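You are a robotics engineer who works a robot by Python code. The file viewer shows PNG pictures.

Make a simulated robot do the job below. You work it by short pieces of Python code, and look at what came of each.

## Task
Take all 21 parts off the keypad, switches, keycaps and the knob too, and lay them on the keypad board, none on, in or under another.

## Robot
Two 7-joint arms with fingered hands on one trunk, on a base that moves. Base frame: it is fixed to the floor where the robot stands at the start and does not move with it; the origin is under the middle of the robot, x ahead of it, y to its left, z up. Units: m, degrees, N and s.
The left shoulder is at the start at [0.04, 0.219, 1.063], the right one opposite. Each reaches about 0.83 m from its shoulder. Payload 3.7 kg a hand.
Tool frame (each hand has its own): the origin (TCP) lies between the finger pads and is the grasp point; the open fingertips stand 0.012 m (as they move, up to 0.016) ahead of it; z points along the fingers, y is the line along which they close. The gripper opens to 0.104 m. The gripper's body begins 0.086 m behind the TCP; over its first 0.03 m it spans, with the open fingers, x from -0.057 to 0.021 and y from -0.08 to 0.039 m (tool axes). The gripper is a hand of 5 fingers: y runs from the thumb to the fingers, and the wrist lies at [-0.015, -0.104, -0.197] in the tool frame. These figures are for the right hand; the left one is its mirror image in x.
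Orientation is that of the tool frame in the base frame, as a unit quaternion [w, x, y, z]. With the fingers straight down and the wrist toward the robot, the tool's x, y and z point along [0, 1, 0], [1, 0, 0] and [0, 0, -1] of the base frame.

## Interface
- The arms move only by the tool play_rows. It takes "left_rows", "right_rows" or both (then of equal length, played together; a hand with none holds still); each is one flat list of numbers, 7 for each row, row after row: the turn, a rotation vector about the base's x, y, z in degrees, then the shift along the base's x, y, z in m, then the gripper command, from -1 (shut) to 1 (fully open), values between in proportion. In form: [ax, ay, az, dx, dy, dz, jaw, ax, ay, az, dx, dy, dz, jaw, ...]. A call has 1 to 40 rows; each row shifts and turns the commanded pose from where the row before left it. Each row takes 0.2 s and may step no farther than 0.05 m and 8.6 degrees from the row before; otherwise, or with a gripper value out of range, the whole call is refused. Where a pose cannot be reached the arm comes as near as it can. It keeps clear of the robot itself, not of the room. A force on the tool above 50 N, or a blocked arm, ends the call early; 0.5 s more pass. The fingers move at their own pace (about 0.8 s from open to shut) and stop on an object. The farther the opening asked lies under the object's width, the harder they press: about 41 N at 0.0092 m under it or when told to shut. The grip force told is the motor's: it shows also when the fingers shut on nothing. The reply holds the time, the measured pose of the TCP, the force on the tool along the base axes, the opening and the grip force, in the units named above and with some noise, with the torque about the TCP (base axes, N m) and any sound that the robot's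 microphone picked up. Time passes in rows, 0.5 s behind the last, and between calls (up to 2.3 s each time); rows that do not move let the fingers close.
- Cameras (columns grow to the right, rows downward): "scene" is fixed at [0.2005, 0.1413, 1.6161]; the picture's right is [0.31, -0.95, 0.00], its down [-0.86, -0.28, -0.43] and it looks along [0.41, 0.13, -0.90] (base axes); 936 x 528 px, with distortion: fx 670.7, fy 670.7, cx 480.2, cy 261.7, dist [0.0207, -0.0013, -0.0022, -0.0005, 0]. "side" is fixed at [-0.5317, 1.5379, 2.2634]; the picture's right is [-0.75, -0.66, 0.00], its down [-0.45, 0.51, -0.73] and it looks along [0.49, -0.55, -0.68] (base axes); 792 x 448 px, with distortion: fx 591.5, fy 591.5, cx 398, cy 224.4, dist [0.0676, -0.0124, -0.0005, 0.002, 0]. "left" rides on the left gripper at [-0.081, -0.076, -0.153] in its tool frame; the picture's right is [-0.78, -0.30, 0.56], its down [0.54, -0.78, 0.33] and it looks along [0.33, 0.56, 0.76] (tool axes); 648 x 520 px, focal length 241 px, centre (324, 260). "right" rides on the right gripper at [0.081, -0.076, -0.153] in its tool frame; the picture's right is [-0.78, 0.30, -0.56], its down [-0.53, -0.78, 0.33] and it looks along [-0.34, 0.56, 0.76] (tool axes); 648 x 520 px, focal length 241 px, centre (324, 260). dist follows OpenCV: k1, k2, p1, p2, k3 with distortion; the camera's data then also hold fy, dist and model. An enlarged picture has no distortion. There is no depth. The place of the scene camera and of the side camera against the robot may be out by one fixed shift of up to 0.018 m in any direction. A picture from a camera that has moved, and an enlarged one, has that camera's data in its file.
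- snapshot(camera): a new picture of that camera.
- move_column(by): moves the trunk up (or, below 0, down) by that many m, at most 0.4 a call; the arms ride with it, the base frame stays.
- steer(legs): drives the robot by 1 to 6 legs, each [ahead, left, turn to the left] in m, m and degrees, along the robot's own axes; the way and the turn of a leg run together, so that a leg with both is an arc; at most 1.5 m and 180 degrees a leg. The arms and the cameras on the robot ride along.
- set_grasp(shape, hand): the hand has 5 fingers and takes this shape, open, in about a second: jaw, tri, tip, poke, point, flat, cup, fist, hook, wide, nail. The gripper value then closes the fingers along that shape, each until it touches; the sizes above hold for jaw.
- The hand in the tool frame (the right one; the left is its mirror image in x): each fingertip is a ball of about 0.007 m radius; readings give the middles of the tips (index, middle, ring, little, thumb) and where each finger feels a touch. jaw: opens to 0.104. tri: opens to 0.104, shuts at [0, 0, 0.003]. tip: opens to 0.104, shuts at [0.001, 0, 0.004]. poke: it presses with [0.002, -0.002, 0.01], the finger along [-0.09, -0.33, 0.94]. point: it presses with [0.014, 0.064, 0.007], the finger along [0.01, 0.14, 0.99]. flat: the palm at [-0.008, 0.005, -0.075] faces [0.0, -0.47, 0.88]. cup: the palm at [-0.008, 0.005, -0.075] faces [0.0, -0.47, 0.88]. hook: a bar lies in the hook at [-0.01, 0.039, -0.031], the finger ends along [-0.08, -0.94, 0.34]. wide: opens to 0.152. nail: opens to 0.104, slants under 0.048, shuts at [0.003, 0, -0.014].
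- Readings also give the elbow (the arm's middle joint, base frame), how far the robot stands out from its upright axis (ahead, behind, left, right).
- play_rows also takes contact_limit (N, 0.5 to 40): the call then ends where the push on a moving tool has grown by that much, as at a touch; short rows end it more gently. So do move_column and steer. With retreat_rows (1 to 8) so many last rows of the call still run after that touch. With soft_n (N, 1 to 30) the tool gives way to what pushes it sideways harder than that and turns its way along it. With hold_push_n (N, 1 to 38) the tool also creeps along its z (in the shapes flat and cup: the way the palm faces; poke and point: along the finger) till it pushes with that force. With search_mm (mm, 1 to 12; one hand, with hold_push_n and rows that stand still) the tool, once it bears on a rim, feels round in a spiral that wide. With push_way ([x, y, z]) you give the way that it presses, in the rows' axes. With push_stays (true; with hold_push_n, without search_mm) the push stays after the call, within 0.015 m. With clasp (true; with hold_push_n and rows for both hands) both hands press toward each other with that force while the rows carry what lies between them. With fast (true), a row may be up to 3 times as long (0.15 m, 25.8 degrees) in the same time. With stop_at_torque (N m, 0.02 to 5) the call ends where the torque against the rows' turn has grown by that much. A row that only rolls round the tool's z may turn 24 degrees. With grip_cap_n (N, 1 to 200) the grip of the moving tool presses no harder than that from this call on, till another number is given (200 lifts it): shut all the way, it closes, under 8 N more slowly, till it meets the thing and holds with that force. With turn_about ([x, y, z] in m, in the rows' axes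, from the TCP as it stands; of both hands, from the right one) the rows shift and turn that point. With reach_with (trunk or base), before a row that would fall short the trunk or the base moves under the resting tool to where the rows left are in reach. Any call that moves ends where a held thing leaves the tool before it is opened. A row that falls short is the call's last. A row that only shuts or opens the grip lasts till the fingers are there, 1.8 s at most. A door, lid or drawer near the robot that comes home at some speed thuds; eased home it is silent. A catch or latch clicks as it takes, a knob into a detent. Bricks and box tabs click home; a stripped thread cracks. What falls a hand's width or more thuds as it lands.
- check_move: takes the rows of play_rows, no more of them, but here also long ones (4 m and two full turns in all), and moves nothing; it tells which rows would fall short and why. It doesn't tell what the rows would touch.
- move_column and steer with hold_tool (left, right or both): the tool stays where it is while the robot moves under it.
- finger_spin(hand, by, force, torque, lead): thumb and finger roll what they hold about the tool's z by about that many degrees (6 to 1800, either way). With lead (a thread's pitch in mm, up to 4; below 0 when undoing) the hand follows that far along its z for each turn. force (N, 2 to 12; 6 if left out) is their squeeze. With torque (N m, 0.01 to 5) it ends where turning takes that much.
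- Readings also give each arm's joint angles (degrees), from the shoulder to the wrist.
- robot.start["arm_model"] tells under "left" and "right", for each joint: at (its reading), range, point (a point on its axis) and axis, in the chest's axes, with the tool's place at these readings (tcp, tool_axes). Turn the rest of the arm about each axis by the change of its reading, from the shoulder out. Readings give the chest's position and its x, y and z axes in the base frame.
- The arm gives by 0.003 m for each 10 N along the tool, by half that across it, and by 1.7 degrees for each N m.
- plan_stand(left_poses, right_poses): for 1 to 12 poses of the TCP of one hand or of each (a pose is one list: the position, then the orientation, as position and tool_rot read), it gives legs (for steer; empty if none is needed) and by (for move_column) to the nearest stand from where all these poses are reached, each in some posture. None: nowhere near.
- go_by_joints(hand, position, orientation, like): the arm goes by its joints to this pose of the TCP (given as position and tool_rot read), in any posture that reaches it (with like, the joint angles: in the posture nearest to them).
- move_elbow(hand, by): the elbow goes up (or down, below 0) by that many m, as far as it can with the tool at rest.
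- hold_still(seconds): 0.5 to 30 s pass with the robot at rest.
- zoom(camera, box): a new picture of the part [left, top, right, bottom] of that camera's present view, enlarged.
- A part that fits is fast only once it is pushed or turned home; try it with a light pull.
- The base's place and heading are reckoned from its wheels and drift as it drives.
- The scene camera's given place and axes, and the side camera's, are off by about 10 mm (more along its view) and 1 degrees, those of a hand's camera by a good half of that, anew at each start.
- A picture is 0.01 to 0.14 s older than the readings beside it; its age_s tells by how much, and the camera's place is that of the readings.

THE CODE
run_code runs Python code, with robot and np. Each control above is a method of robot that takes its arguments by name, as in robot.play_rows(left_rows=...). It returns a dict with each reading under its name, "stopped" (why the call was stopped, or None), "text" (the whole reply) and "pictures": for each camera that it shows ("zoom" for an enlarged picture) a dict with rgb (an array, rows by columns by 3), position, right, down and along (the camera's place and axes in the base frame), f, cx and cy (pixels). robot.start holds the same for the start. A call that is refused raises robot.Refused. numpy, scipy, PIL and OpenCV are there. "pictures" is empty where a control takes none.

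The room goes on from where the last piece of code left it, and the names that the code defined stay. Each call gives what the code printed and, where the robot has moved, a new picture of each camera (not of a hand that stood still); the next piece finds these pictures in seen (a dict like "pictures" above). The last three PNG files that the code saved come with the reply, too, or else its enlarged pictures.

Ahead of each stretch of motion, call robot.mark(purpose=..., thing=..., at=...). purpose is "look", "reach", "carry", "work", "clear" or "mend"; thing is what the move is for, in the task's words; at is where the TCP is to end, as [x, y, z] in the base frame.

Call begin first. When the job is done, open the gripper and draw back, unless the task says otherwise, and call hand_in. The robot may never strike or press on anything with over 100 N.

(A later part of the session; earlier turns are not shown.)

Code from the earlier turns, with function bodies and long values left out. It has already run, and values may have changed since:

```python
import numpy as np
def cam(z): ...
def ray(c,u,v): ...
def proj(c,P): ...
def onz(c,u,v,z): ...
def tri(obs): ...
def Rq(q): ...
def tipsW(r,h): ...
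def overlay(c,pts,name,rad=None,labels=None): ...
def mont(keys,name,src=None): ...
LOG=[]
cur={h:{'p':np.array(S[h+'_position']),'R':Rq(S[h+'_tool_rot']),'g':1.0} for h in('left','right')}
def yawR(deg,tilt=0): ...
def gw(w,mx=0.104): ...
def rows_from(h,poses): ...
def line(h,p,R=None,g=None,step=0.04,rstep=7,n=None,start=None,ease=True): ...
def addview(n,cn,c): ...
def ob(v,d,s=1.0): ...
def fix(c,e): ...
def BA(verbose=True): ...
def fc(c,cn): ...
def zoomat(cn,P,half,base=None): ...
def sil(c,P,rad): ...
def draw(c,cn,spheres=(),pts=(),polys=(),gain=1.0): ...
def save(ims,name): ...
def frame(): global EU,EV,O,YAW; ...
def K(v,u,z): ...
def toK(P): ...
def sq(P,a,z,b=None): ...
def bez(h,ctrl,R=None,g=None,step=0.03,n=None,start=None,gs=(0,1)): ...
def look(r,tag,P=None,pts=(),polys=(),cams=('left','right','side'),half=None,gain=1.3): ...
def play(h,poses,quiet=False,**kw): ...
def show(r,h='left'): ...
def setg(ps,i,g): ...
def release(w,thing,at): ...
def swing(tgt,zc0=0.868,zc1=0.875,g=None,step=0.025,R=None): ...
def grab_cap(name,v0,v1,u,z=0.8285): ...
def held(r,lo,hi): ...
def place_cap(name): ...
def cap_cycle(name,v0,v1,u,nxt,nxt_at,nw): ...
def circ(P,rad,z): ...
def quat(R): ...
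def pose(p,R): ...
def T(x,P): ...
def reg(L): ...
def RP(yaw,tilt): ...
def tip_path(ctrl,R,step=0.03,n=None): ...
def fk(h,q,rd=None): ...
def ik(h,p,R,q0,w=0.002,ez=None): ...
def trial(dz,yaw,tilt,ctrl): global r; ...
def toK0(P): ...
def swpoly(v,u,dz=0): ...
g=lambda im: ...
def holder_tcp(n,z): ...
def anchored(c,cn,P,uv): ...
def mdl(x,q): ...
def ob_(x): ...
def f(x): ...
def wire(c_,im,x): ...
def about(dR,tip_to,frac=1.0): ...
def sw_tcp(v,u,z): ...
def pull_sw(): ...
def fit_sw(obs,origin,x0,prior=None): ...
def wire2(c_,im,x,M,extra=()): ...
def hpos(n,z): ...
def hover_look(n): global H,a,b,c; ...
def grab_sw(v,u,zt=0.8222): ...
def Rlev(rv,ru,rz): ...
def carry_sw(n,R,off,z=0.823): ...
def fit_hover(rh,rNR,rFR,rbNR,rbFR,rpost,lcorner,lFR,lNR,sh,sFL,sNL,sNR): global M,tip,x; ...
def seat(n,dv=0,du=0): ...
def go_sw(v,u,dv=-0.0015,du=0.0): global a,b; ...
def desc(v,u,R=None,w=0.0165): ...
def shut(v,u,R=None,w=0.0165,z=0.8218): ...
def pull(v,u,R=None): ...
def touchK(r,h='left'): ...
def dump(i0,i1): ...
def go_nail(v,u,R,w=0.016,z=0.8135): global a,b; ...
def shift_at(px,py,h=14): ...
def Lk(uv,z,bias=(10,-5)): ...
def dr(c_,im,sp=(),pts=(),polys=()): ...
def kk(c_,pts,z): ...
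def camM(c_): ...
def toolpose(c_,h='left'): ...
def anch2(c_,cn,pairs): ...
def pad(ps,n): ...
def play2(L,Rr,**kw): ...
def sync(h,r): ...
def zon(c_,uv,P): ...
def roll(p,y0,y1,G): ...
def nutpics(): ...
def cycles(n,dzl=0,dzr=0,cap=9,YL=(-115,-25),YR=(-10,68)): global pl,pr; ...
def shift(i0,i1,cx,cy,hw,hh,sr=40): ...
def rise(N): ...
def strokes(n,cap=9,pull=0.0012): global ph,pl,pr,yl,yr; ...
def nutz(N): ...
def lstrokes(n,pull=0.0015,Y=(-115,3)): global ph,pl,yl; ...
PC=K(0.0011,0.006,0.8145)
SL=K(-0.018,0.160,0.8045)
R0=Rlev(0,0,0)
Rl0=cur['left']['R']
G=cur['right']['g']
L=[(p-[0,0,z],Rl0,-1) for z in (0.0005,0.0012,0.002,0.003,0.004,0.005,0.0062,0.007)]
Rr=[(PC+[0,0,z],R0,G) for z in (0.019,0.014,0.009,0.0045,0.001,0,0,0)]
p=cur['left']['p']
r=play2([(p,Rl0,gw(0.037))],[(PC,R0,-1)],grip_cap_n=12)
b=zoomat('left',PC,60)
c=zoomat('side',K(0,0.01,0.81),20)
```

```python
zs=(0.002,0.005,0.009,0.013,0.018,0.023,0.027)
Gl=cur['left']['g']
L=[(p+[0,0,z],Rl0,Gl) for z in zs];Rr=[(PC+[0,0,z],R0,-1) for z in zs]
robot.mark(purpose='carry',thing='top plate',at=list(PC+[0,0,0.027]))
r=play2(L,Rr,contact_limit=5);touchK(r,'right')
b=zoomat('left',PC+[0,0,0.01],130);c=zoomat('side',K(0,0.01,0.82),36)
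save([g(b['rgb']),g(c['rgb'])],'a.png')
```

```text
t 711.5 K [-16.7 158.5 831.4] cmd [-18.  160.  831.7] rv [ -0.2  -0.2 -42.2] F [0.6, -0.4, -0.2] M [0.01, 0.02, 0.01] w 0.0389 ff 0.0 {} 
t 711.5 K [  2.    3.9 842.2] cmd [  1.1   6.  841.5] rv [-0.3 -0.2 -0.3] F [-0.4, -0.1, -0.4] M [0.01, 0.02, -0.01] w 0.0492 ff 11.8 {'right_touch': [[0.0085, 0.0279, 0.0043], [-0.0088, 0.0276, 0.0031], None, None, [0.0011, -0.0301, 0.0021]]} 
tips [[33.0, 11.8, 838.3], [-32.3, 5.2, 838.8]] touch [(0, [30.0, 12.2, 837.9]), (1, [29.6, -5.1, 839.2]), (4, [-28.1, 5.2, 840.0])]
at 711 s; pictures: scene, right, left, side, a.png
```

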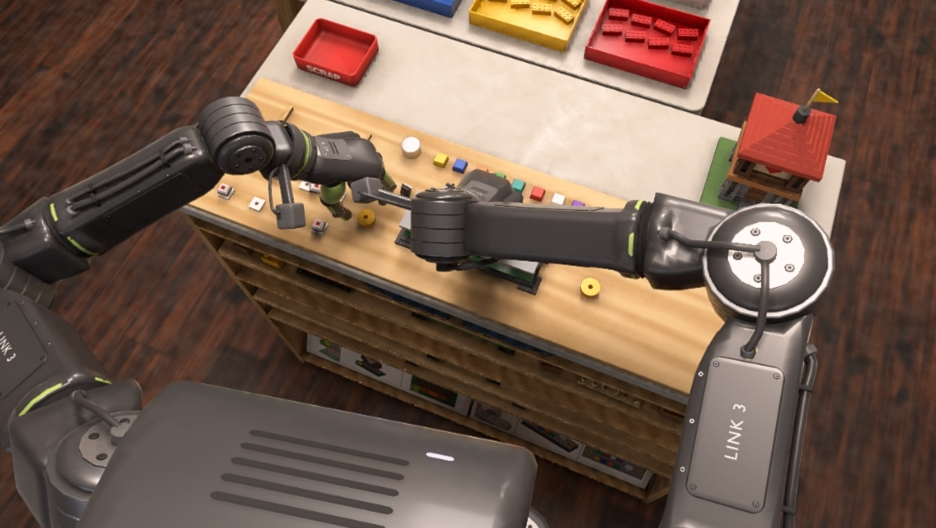

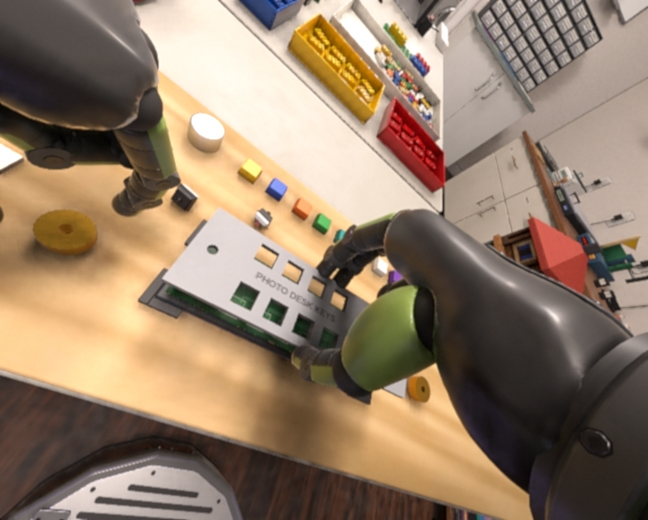

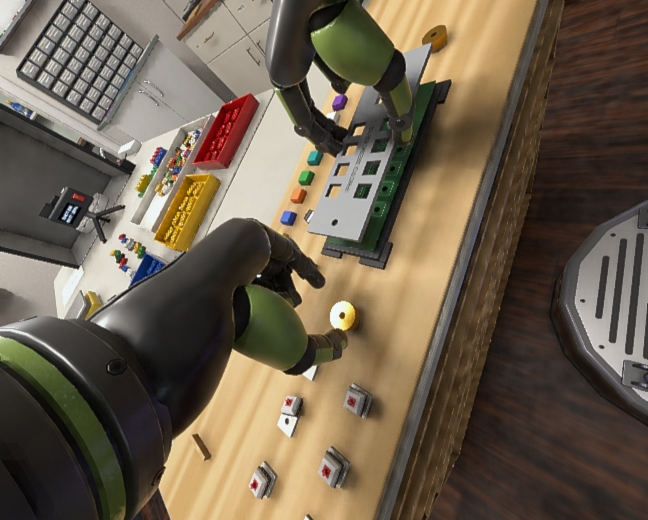

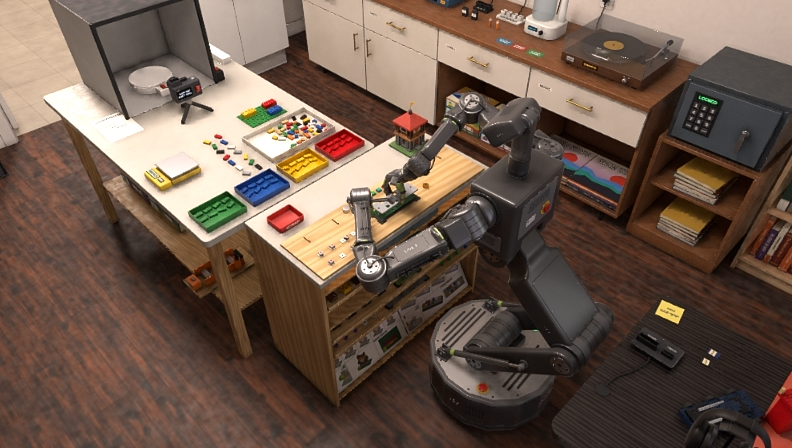

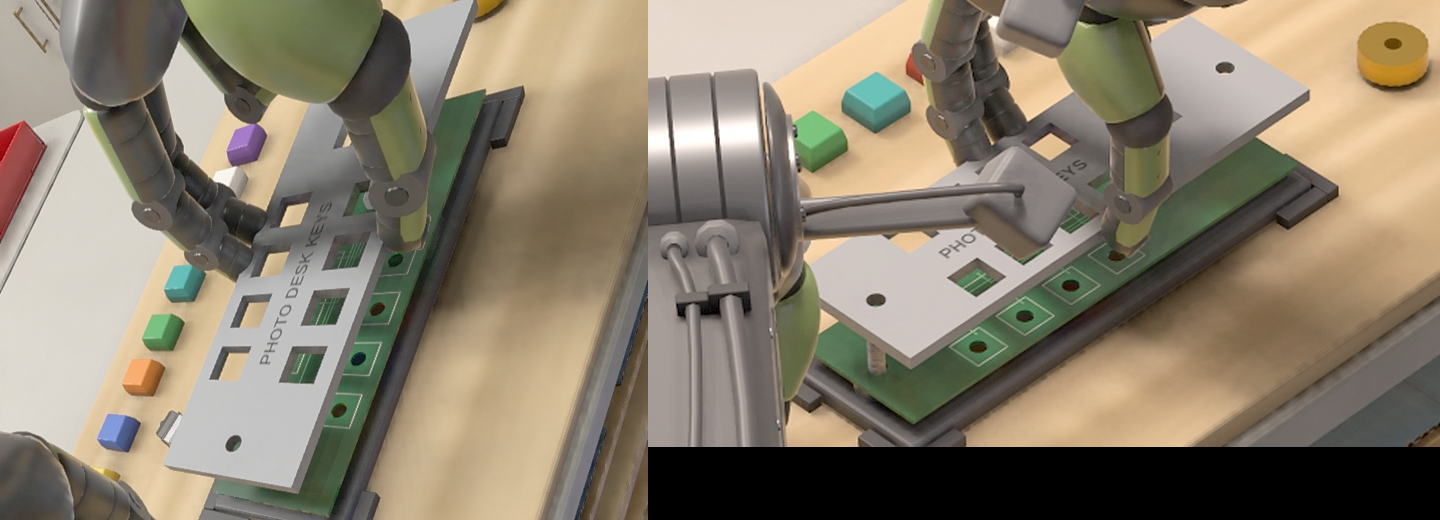

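```python
TP=K(0.0955,-0.2735,0.8054)
p=cur['right']['p']
Rr=bez('right',[p+[0,0,0.022],K(0.09,-0.27,0.88),TP+[0,0,0.007]],R=R0,step=0.024)
q=cur['left']['p']
L=bez('left',[q+[0,0,0.045],K(0.0,0.10,0.885),K(0.001,0.010,0.865)],R=R0,n=len(Rr))
print(np.round([toK(a_[0])*1000 for a_ in Rr],0).tolist());print(np.round([toK(a_[0])*1000 for a_ in L],0).tolist())
gap=[toK(l_[0])[1]-toK(r_[0])[1] for l_,r_ in zip(L,Rr)];print(np.round(gap,3));assert min(gap)>0.15
robot.mark(purpose='carry',thing='top plate',at=list(TP))
r=play2(L,Rr);touchK(r,'right')
d=zoomat('scene',TP,110);c=zoomat('side',TP,40)
save([g(d['rgb']),g(c['rgb'])],'a.png')
b=zoomat('left',K(0,0.007,0.81),170);a=zoomat('right',TP,170)
save([g(b['rgb']),g(a['rgb'])],'b.png')
```

```text
[[4.0, -4.0, 849.0], [10.0, -21.0, 853.0], [16.0, -40.0, 856.0], [24.0, -63.0, 859.0], [32.0, -88.0, 860.0], [40.0, -114.0, 861.0], [49.0, -140.0, 860.0], [58.0, -167.0, 859.0], [66.0, -193.0, 856.0], [75.0, -217.0, 851.0], [82.0, -239.0, 845.0], [89.0, -257.0, 836.0], [93.0, -269.0, 825.0], [95.0, -273.0, 812.0]]
[[-18.0, 159.0, 839.0], [-17.0, 157.0, 849.0], [-15.0, 150.0, 858.0], [-13.0, 139.0, 866.0], [-10.0, 126.0, 871.0], [-8.0, 112.0, 874.0], [-5.0, 96.0, 875.0], [-3.0, 81.0, 875.0], [-2.0, 66.0, 874.0], [-1.0, 52.0, 873.0], [0.0, 39.0, 871.0], [1.0, 27.0, 869.0], [1.0, 17.0, 867.0], [1.0, 10.0, 865.0]]
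[0.164 0.177 0.19  0.203 0.214 0.225 0.237 0.248 0.259 0.269 0.277 0.284 0.287 0.284]
t 715.5 K [  2.9   8.4 865.2] cmd [  1.  10. 865.] rv [ 0.3 -0.5 -0.5] F [0.2, -0.3, -0.4] M [-0.04, 0.01, 0.0] w 0.0389 ff 0.0 {} 
t 715.5 K [  95.6 -275.1  813.4] cmd [  95.5 -273.5  812.4] rv [-0.2 -0.2 -0.3] F [0.0, -0.2, -1.1] M [0.01, -0.01, 0.0] w 0.0492 ff 11.7 {'right_touch': [[0.0091, 0.028, 0.0039], [-0.0086, 0.0284, 0.0028], None, None, [0.0008, -0.0298, 0.0029]]} 
tips [[126.5, -267.1, 809.6], [61.3, -273.8, 810.0]] touch [(0, [123.6, -266.1, 809.6]), (1, [123.9, -283.8, 810.7]), (4, [65.8, -274.1, 810.4])]
at 715 s; pictures: scene, right, left, side, a.png, b.png
```

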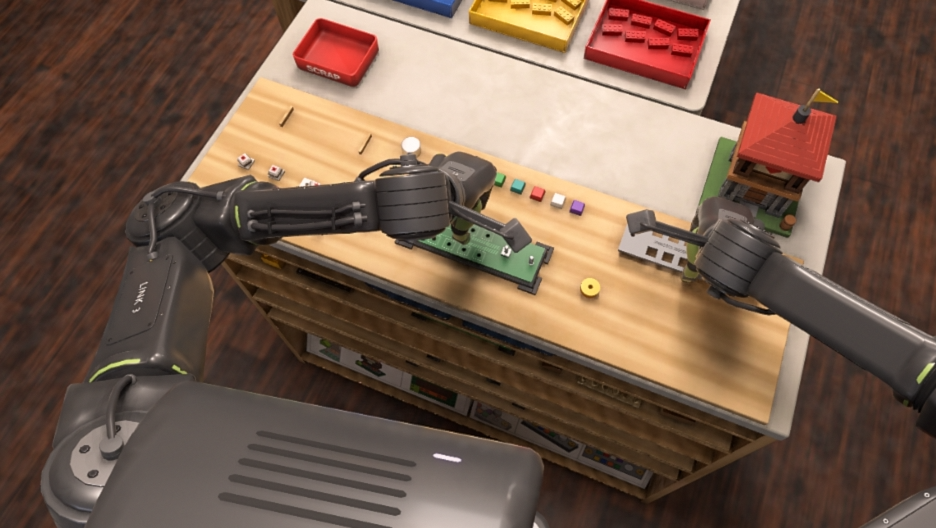

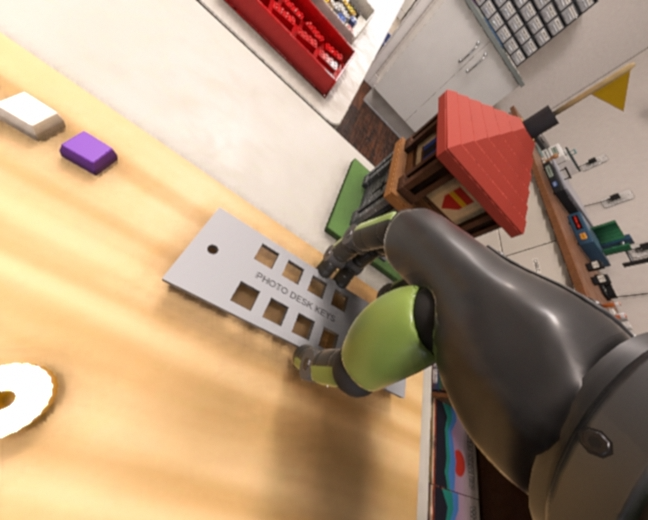

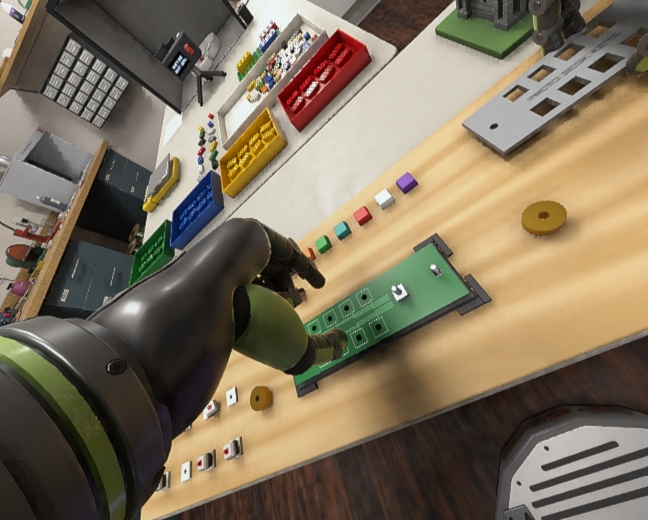

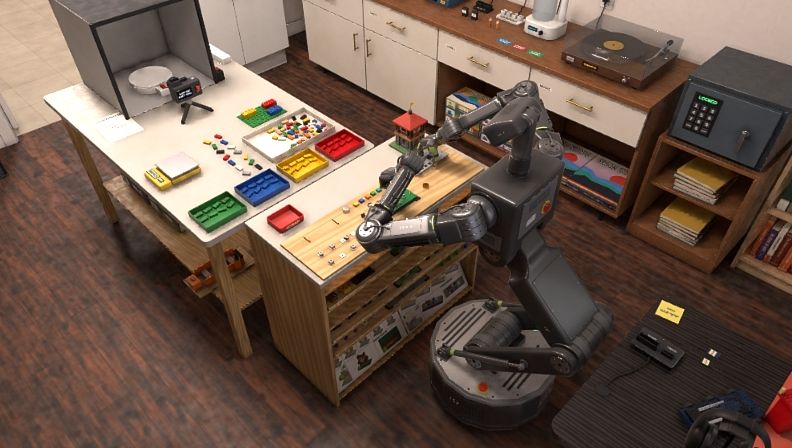

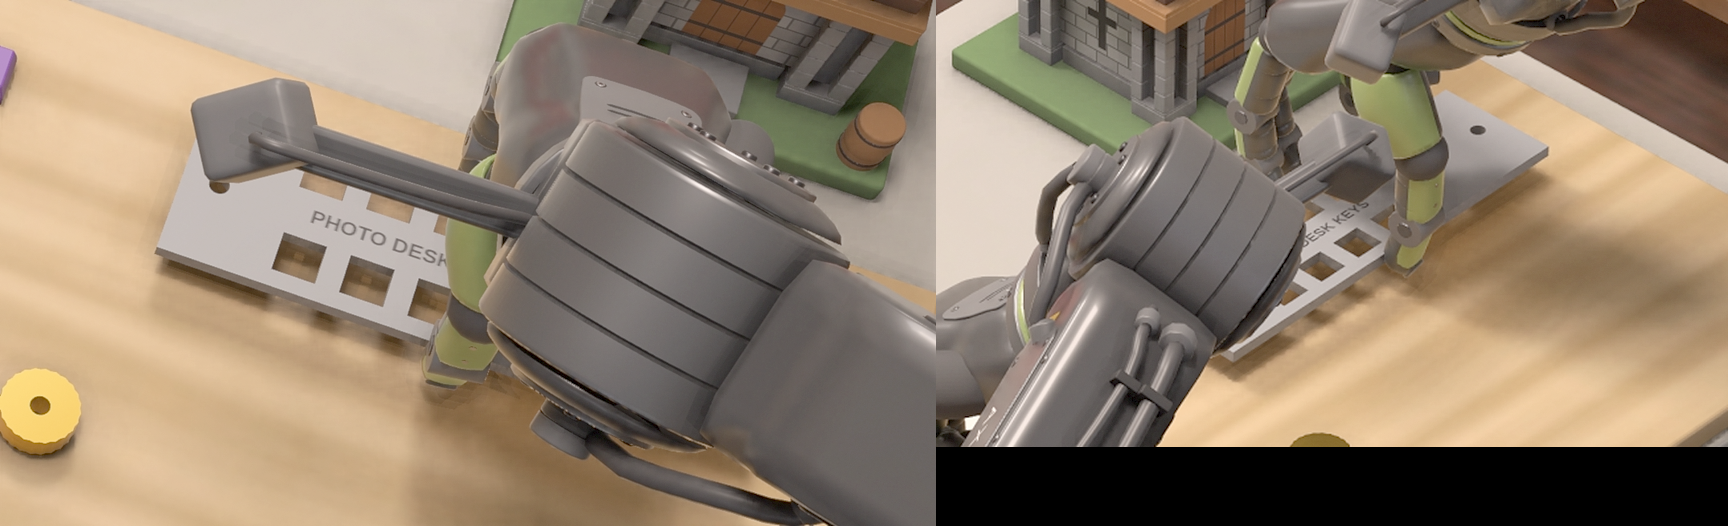

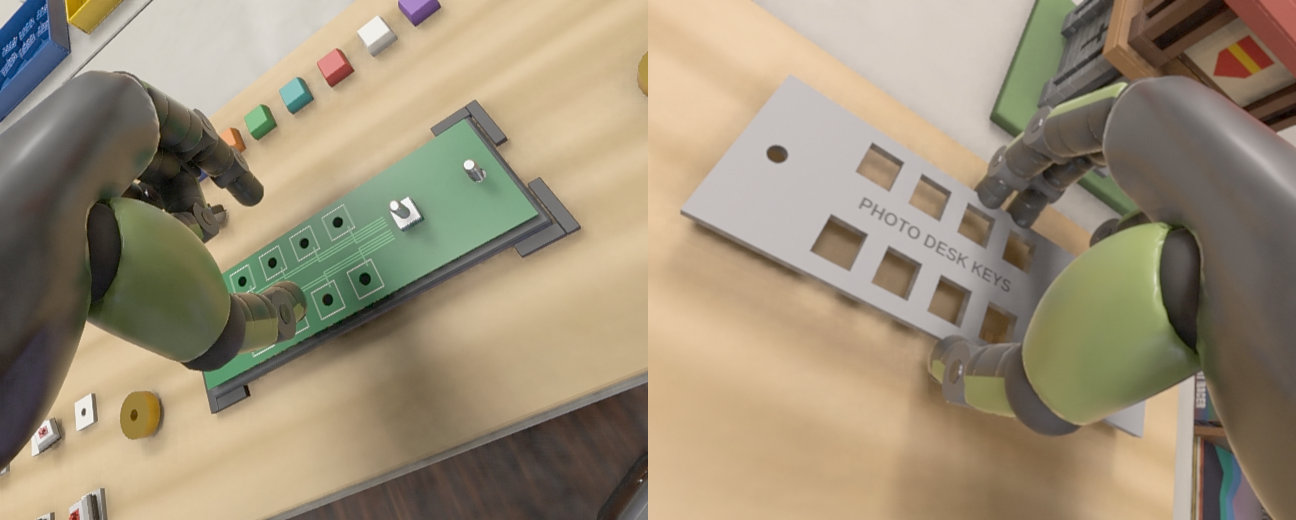

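```python
p=cur['right']['p']
r=play('right',[(p-[0,0,z],R0,-1) for z in (0.003,0.0055,0.007,0.0082,0.0095)],contact_limit=3);touchK(r,'right')
d=zoomat('scene',K(0,-0.04,0.805),56);c=zoomat('side',K(0,-0.05,0.805),14)
b=zoomat('left',K(0,-0.06,0.805),60)
save([g(d['rgb']),g(c['rgb'])],'a.png');save([g(b['rgb'])],'b.png')
b2=zoomat('left',TP+EU*0.06,70);save([g(b['rgb']),g(b2['rgb'])],'b.png')
```

```text
t 717.1 K [  94.2 -275.   805.7] cmd [  95.5 -273.5  805.7] rv [-0.2 -0.3 -0.3] F [0.2, 0.1, 1.8] M [0.03, -0.02, -0.04] w 0.0492 ff 12.1 {'right_touch': [[0.0094, 0.0277, 0.0039], [-0.009, 0.0279, 0.0035], None, None, [0.0011, -0.0291, 0.0026]]} STOP stopped in row 5 (right hand): the force on the tool changed by as much as was asked; the commanded pose now lies on the row's line, as far along as the tool got
tips [[125.1, -267.0, 802.0], [59.9, -273.7, 802.2]] touch [(0, [121.9, -265.7, 801.9]), (1, [122.0, -284.1, 802.4]), (4, [65.1, -273.7, 802.9])]
at 717 s; pictures: scene, right, side, a.png, b.png
```

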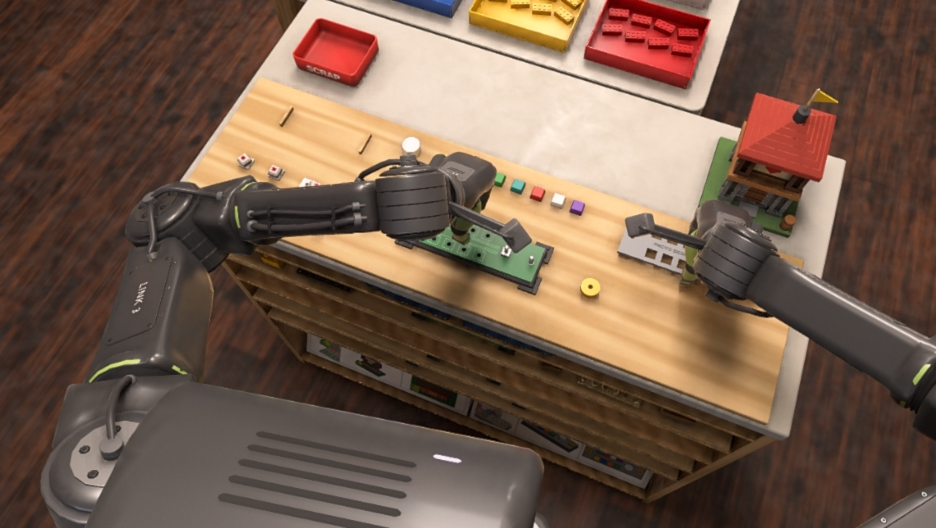

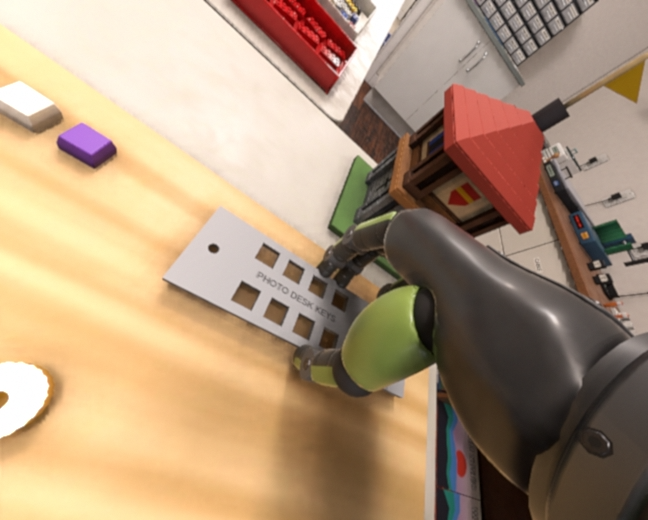

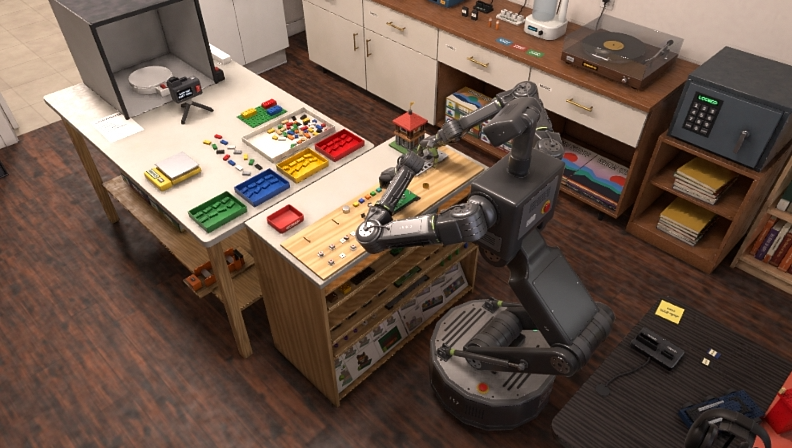

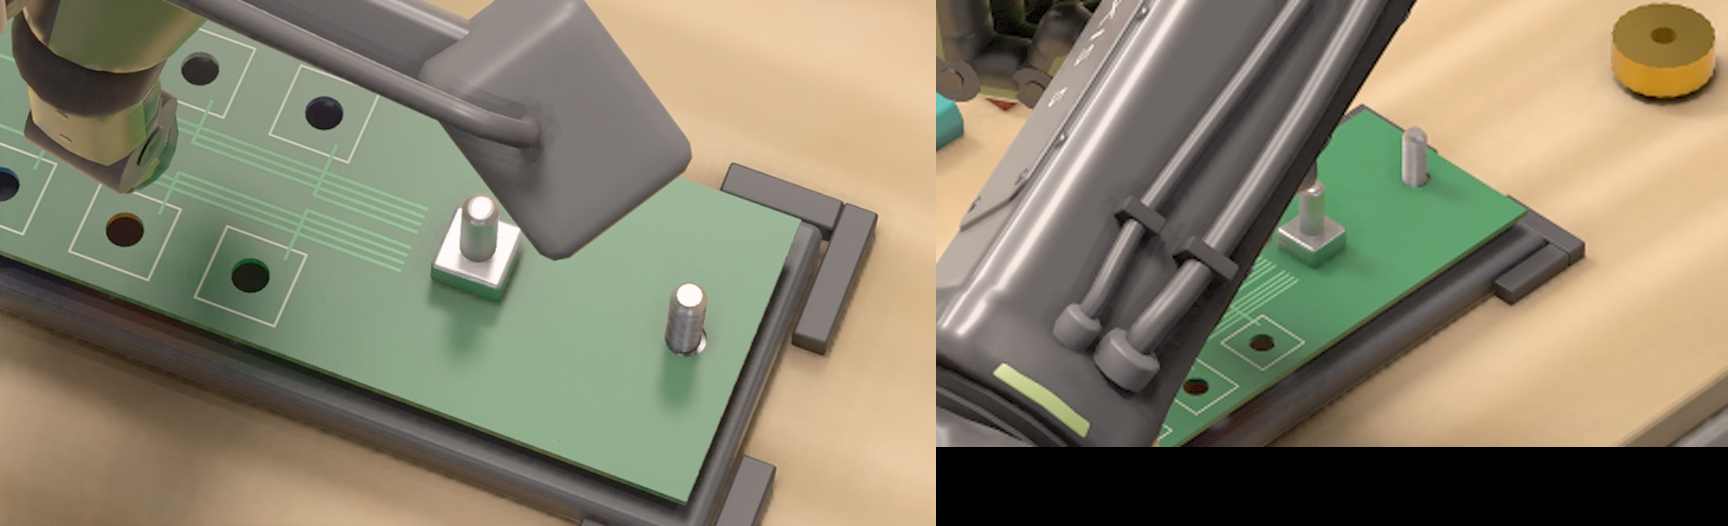

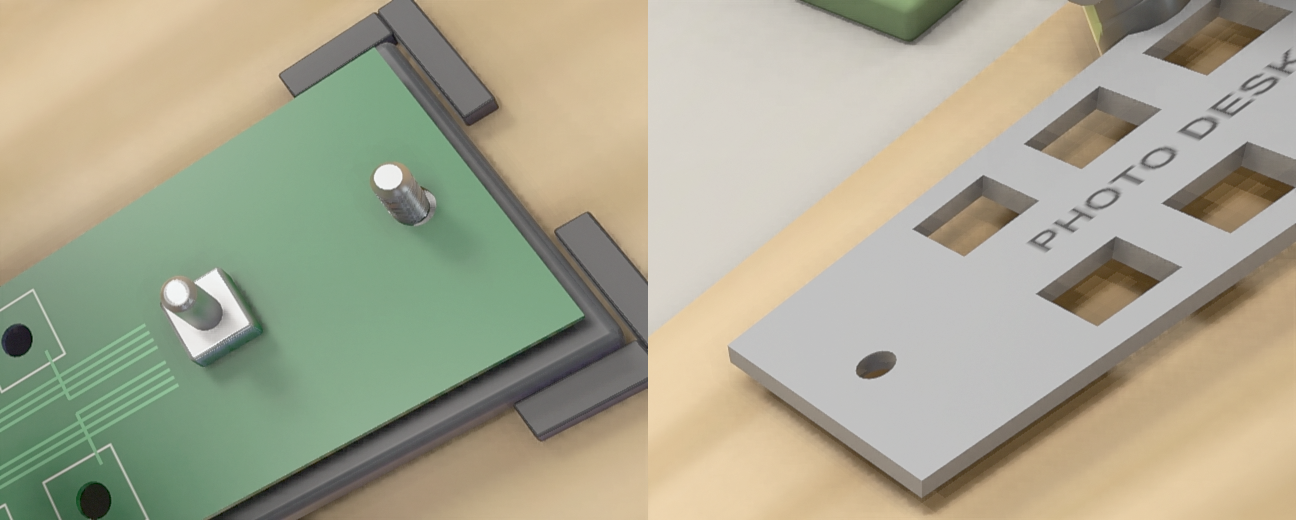

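```python
cd=fc(d,'scene');cc=fc(c,'side');cb=fc(b,'left')
for nm,obs in [('near-right',[(cd,(687,497)),(cc,(590,211)),(cb,(584,315))]),('far-right',[(cd,(799,217)),(cc,(427,108)),(cb,(374,47))]),('stud top',[(cd,(689,294)),(cc,(479,133)),(cb,(388,176))]),('hole',[(cd,(250,276)),(cc,(326,342)),(cb,(93,501))]),
  ('bracket top corner',[(cc,(562,284)),(cb,(515,403)),(cd,(581,521))])]:
    Pq,e=tri(obs);print(nm,np.round(toK(Pq)*1000,1),np.round(np.array(e)*1000,1), np.round(toK(tri(obs[:2])[0])*1000,1))
b3=zoomat('left',K(-0.028,-0.085,0.803),22);c3=zoomat('side',K(-0.028,-0.085,0.803),8);d3=zoomat('scene',K(-0.028,-0.075,0.803),20)
save([g(b3['rgb']),g(d3['rgb'])],'a.png')
```

```text
near-right [-27.2 -86.4 808.5] [0.4 0.1 0.3] [-26.9 -86.6 808.3]
far-right [ 26.5 -86.  809.2] [0.  0.4 0.4] [ 26.7 -85.9 809.3]
stud top [ -0.3 -76.  823.2] [0. 0. 0.] [ -0.3 -76.  823.2]
hole [-16.7  -7.6 809. ] [0.2 0.2 0. ] [-16.7  -7.6 809. ]
bracket top corner [-31.9 -71.5 797.4] [0.5 0.7 0.4] [-31.6 -71.7 797.2]
at 717 s; pictures: a.png
```

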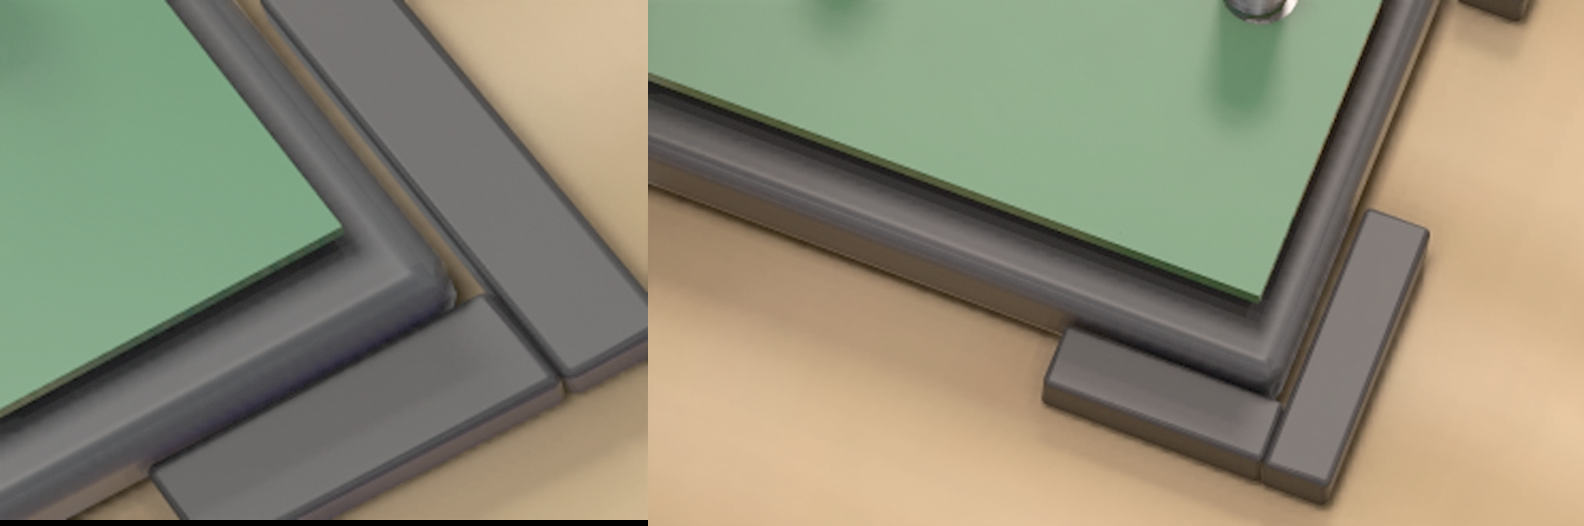

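```python
print(np.round(toK(tri([(fc(b3,'left'),(412,275)),(fc(d3,'scene'),(614,355))])[0])*1000,1))
PB=K(0.0003,0.004,0.8119)
robot.mark(purpose='reach',thing='circuit board',at=list(PB))
r=robot.set_grasp(shape='tri',hand='left');LOG.append(r);cur['left']['g']=1.0
p=cur['right']['p'];Gr=gw(0.074)
Rr=[(p,R0,Gr),(p+[0,0,0.0003],R0,Gr),(p+[0,0,0.001],R0,Gr),(p+[0,0,0.008],R0,Gr),(p+[0,0,0.02],R0,Gr)]
Rr+=bez('right',[p+[0,0,0.08],K(-0.04,-0.27,0.93)],R=Rlev(0,0,15),n=8,start=Rr[-1])
Gl=gw(0.069)
L=line('left',PB+[0,0,0.012],R=R0,n=6);L=[(a_,b_,Gl) for a_,b_,c_ in L]
L+=[(PB+[0,0,z],R0,Gl) for z in (0.007,0.003,0.0008,0)]
r=play2(L,Rr);print([np.round(toK(q)*1000,1).tolist() for q in tipsW(r,'left')])
b=zoomat('left',PB,70);a=zoomat('right',PB,50);c=zoomat('side',TP,40)
save([g(b['rgb']),g(a['rgb'])],'a.png');save([g(c['rgb'])],'b.png')
```

```text
[-29.5 -88.  801.5]
t 721.9 K [  1.1   3.1 811. ] cmd [  0.3   4.  811.9] rv [ 0.3 -0.5 -0.5] F [-0.6, 0.0, -0.4] M [0.01, -0.02, 0.02] w 0.0687 ff 0.0 {} 
t 721.9 K [ -39.7 -272.1  930.9] cmd [ -40. -270.  930.] rv [-0.1 -0.4 14.8] F [0.1, -0.3, -0.3] M [0.03, 0.05, -0.03] w 0.074 ff 0.1 {} 
[[42.1, -6.5, 807.8], [43.4, 11.4, 807.0], [-6.3, 28.3, 865.8], [-6.3, 38.9, 871.8], [-40.7, 3.1, 807.3]]
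at 722 s; pictures: scene, right, left, side, a.png, b.png
```

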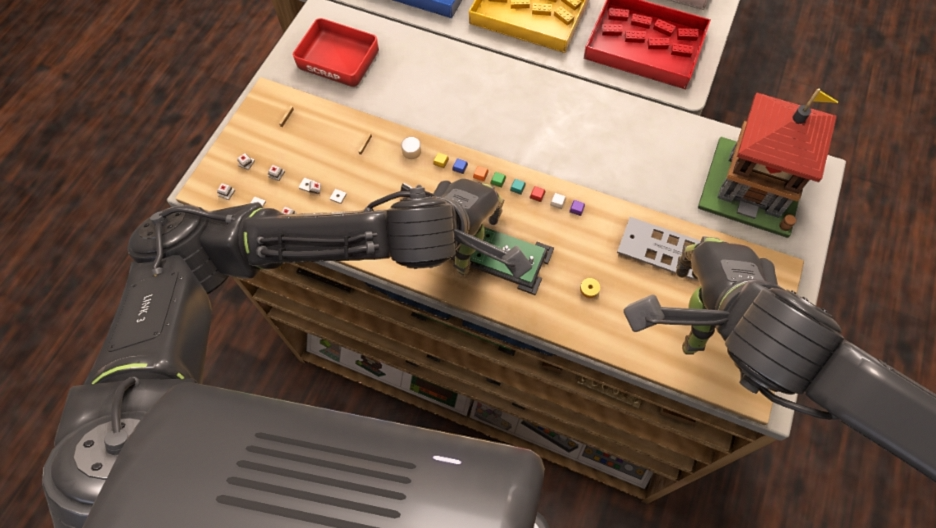

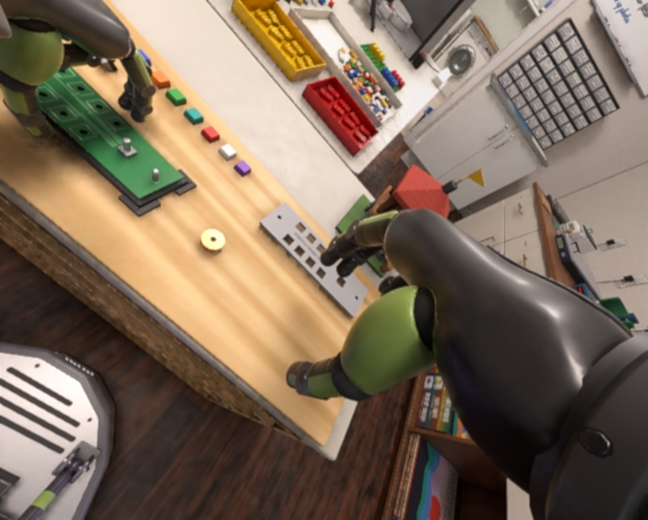

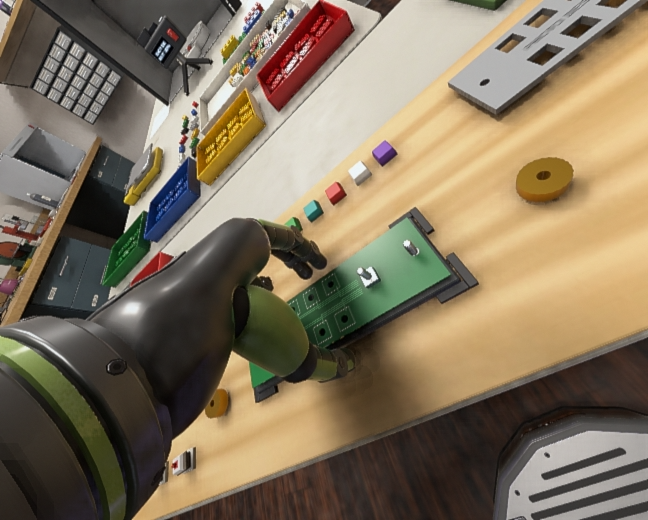

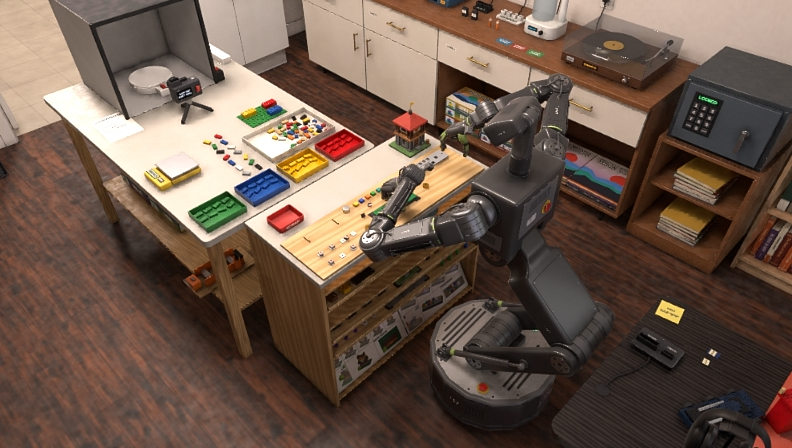

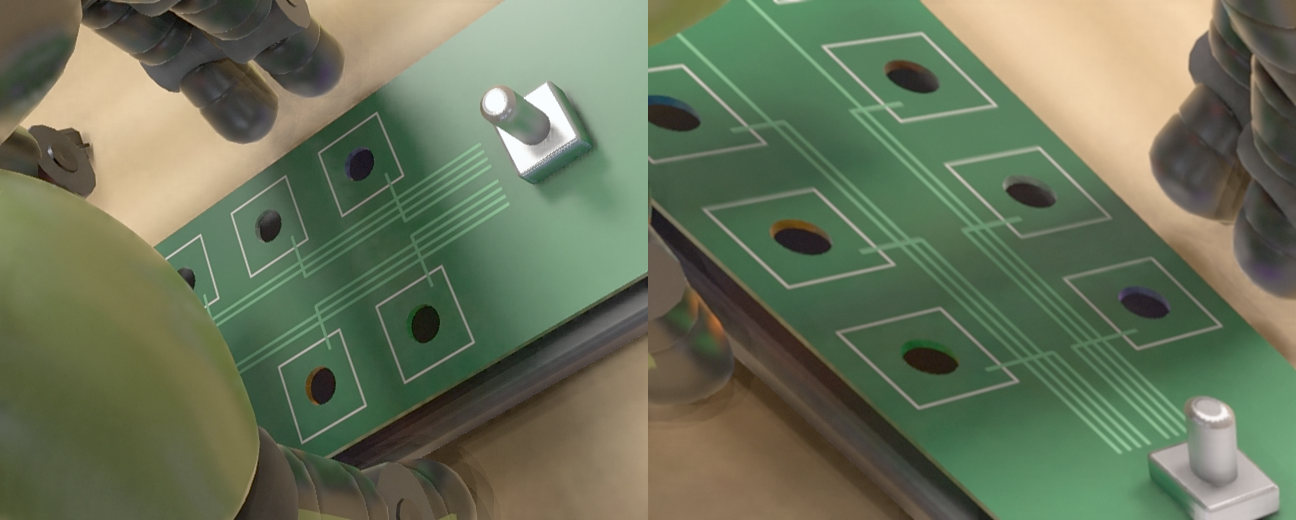

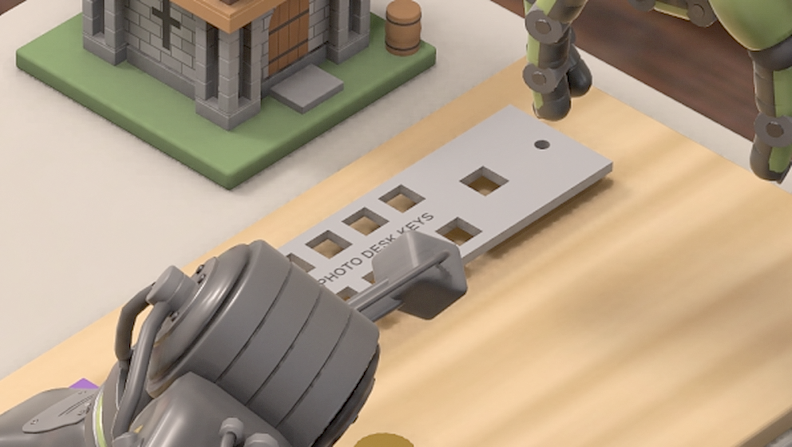

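```python
PB=K(0.0003,0.004,0.8124)
robot.mark(purpose='reach',thing='circuit board',at=list(PB))
r=play('left',[(PB,R0,gw(0.064)),(PB,R0,-1)],grip_cap_n=9);touchK(r);print([np.round(toK(q)*1000,1).tolist() for q in tipsW(r,'left')])
b=zoomat('left',PB,70);a=zoomat('right',PB,60)
save([g(b['rgb']),g(a['rgb'])],'a.png')
```

```text
t 723.4 K [  0.7   3.7 813.7] cmd [  0.3   4.  812.4] rv [ 0.3 -0.5 -0.5] F [1.1, 0.0, 2.0] M [0.02, -0.01, 0.02] w 0.0493 ff 8.9 {'left_touch': [[-0.0087, 0.0278, 0.0054], [0.0078, 0.027, 0.0046], None, None, [-0.0002, -0.0269, 0.0054]]} 
tips [[32.9, -5.4, 810.2], [-32.1, 3.5, 810.8]] touch [(0, [28.5, -5.2, 808.5]), (1, [27.8, 11.3, 809.4]), (4, [-26.1, 3.8, 808.1])]
[[32.9, -5.4, 810.2], [32.7, 11.9, 810.6], [-6.3, 28.3, 871.8], [-7.3, 38.8, 876.3], [-32.1, 3.5, 810.8]]
at 723 s; pictures: scene, left, side, a.png
```

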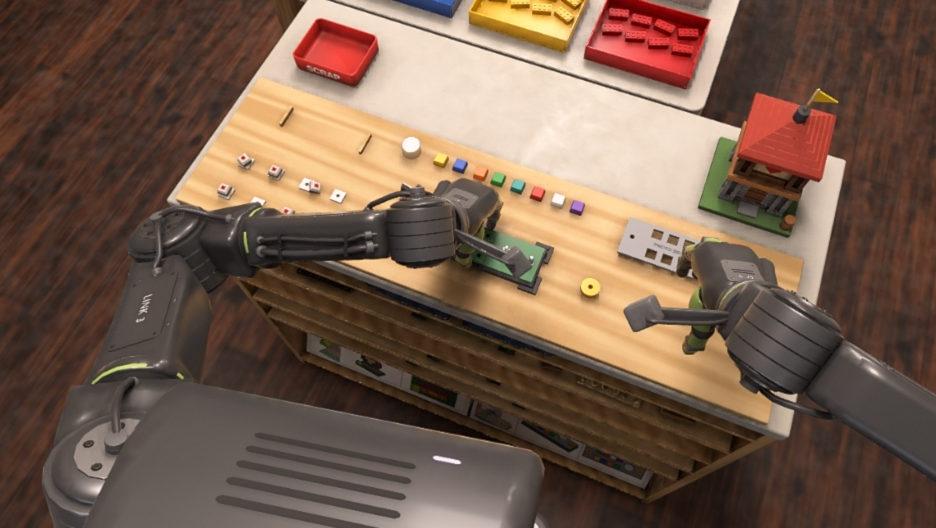

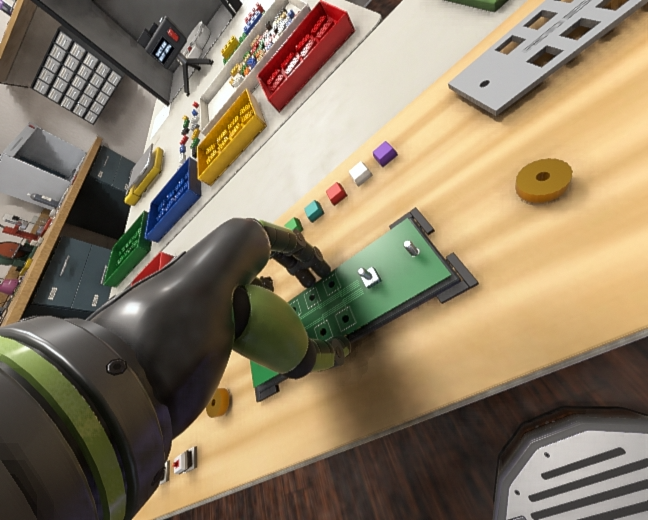

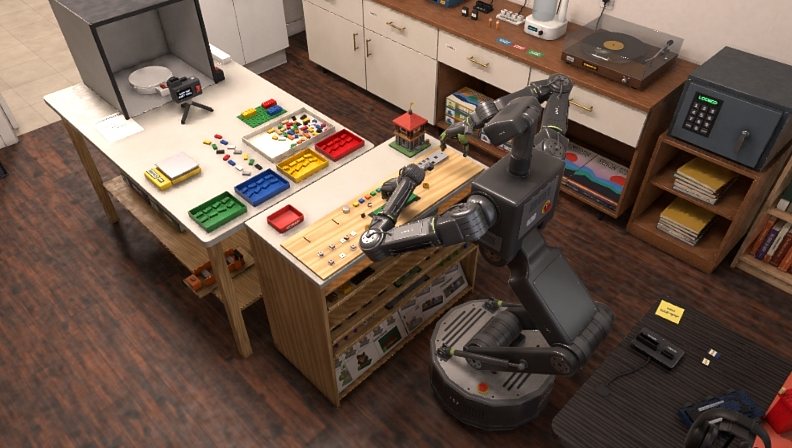

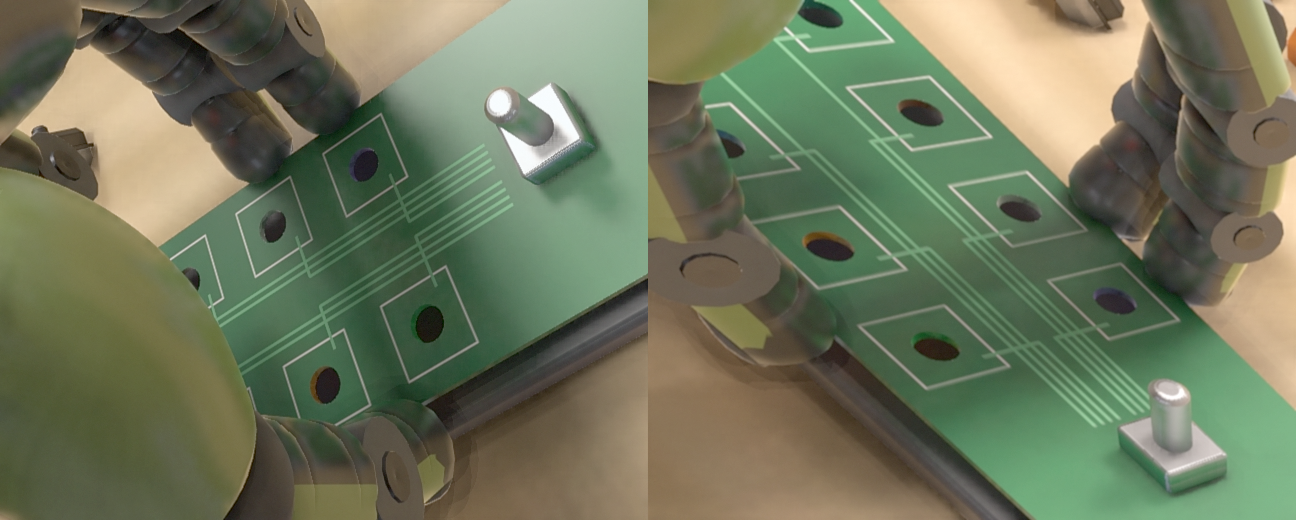

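```python
robot.mark(purpose='carry',thing='circuit board',at=list(PB+[0,0,0.022]))
s0=robot.zoom(camera='left',box=[280,230,400,326])['pictures']['zoom']['rgb']
r=play('left',[(PB+[0,0,z],R0,-1) for z in (0.002,0.005,0.008,0.011)],contact_limit=5,grip_cap_n=7);touchK(r)
s1=robot.zoom(camera='left',box=[280,230,400,326])['pictures']['zoom']['rgb']
a=zoomat('right',PB,110)
save([g(s0),g(s1)],'a.png');save([g(a['rgb'])],'b.png')
```

```text
t 724.3 K [  1.9   2.9 818.2] cmd [  0.3   4.  817.4] rv [ 0.2 -0.6 -0.5] F [0.3, -0.3, 4.5] M [-0.02, -0.04, 0.03] w 0.0392 ff 7.4 {'left_touch': [[-0.0084, 0.0264, 0.0109], [0.0048, 0.0261, 0.0117], None, None, [0.0039, -0.0271, 0.0101]]} STOP stopped in row 2 (left hand): the force on the tool changed by as much as was asked; the commanded pose now lies on the row's line, as far along as the tool got
tips [[27.9, -5.4, 814.3], [-24.3, 4.0, 814.5]] touch [(0, [28.3, -5.7, 807.5]), (1, [28.2, 7.5, 806.8]), (4, [-25.1, 7.1, 807.9])]
at 724 s; pictures: scene, left, side, a.png, b.png
```

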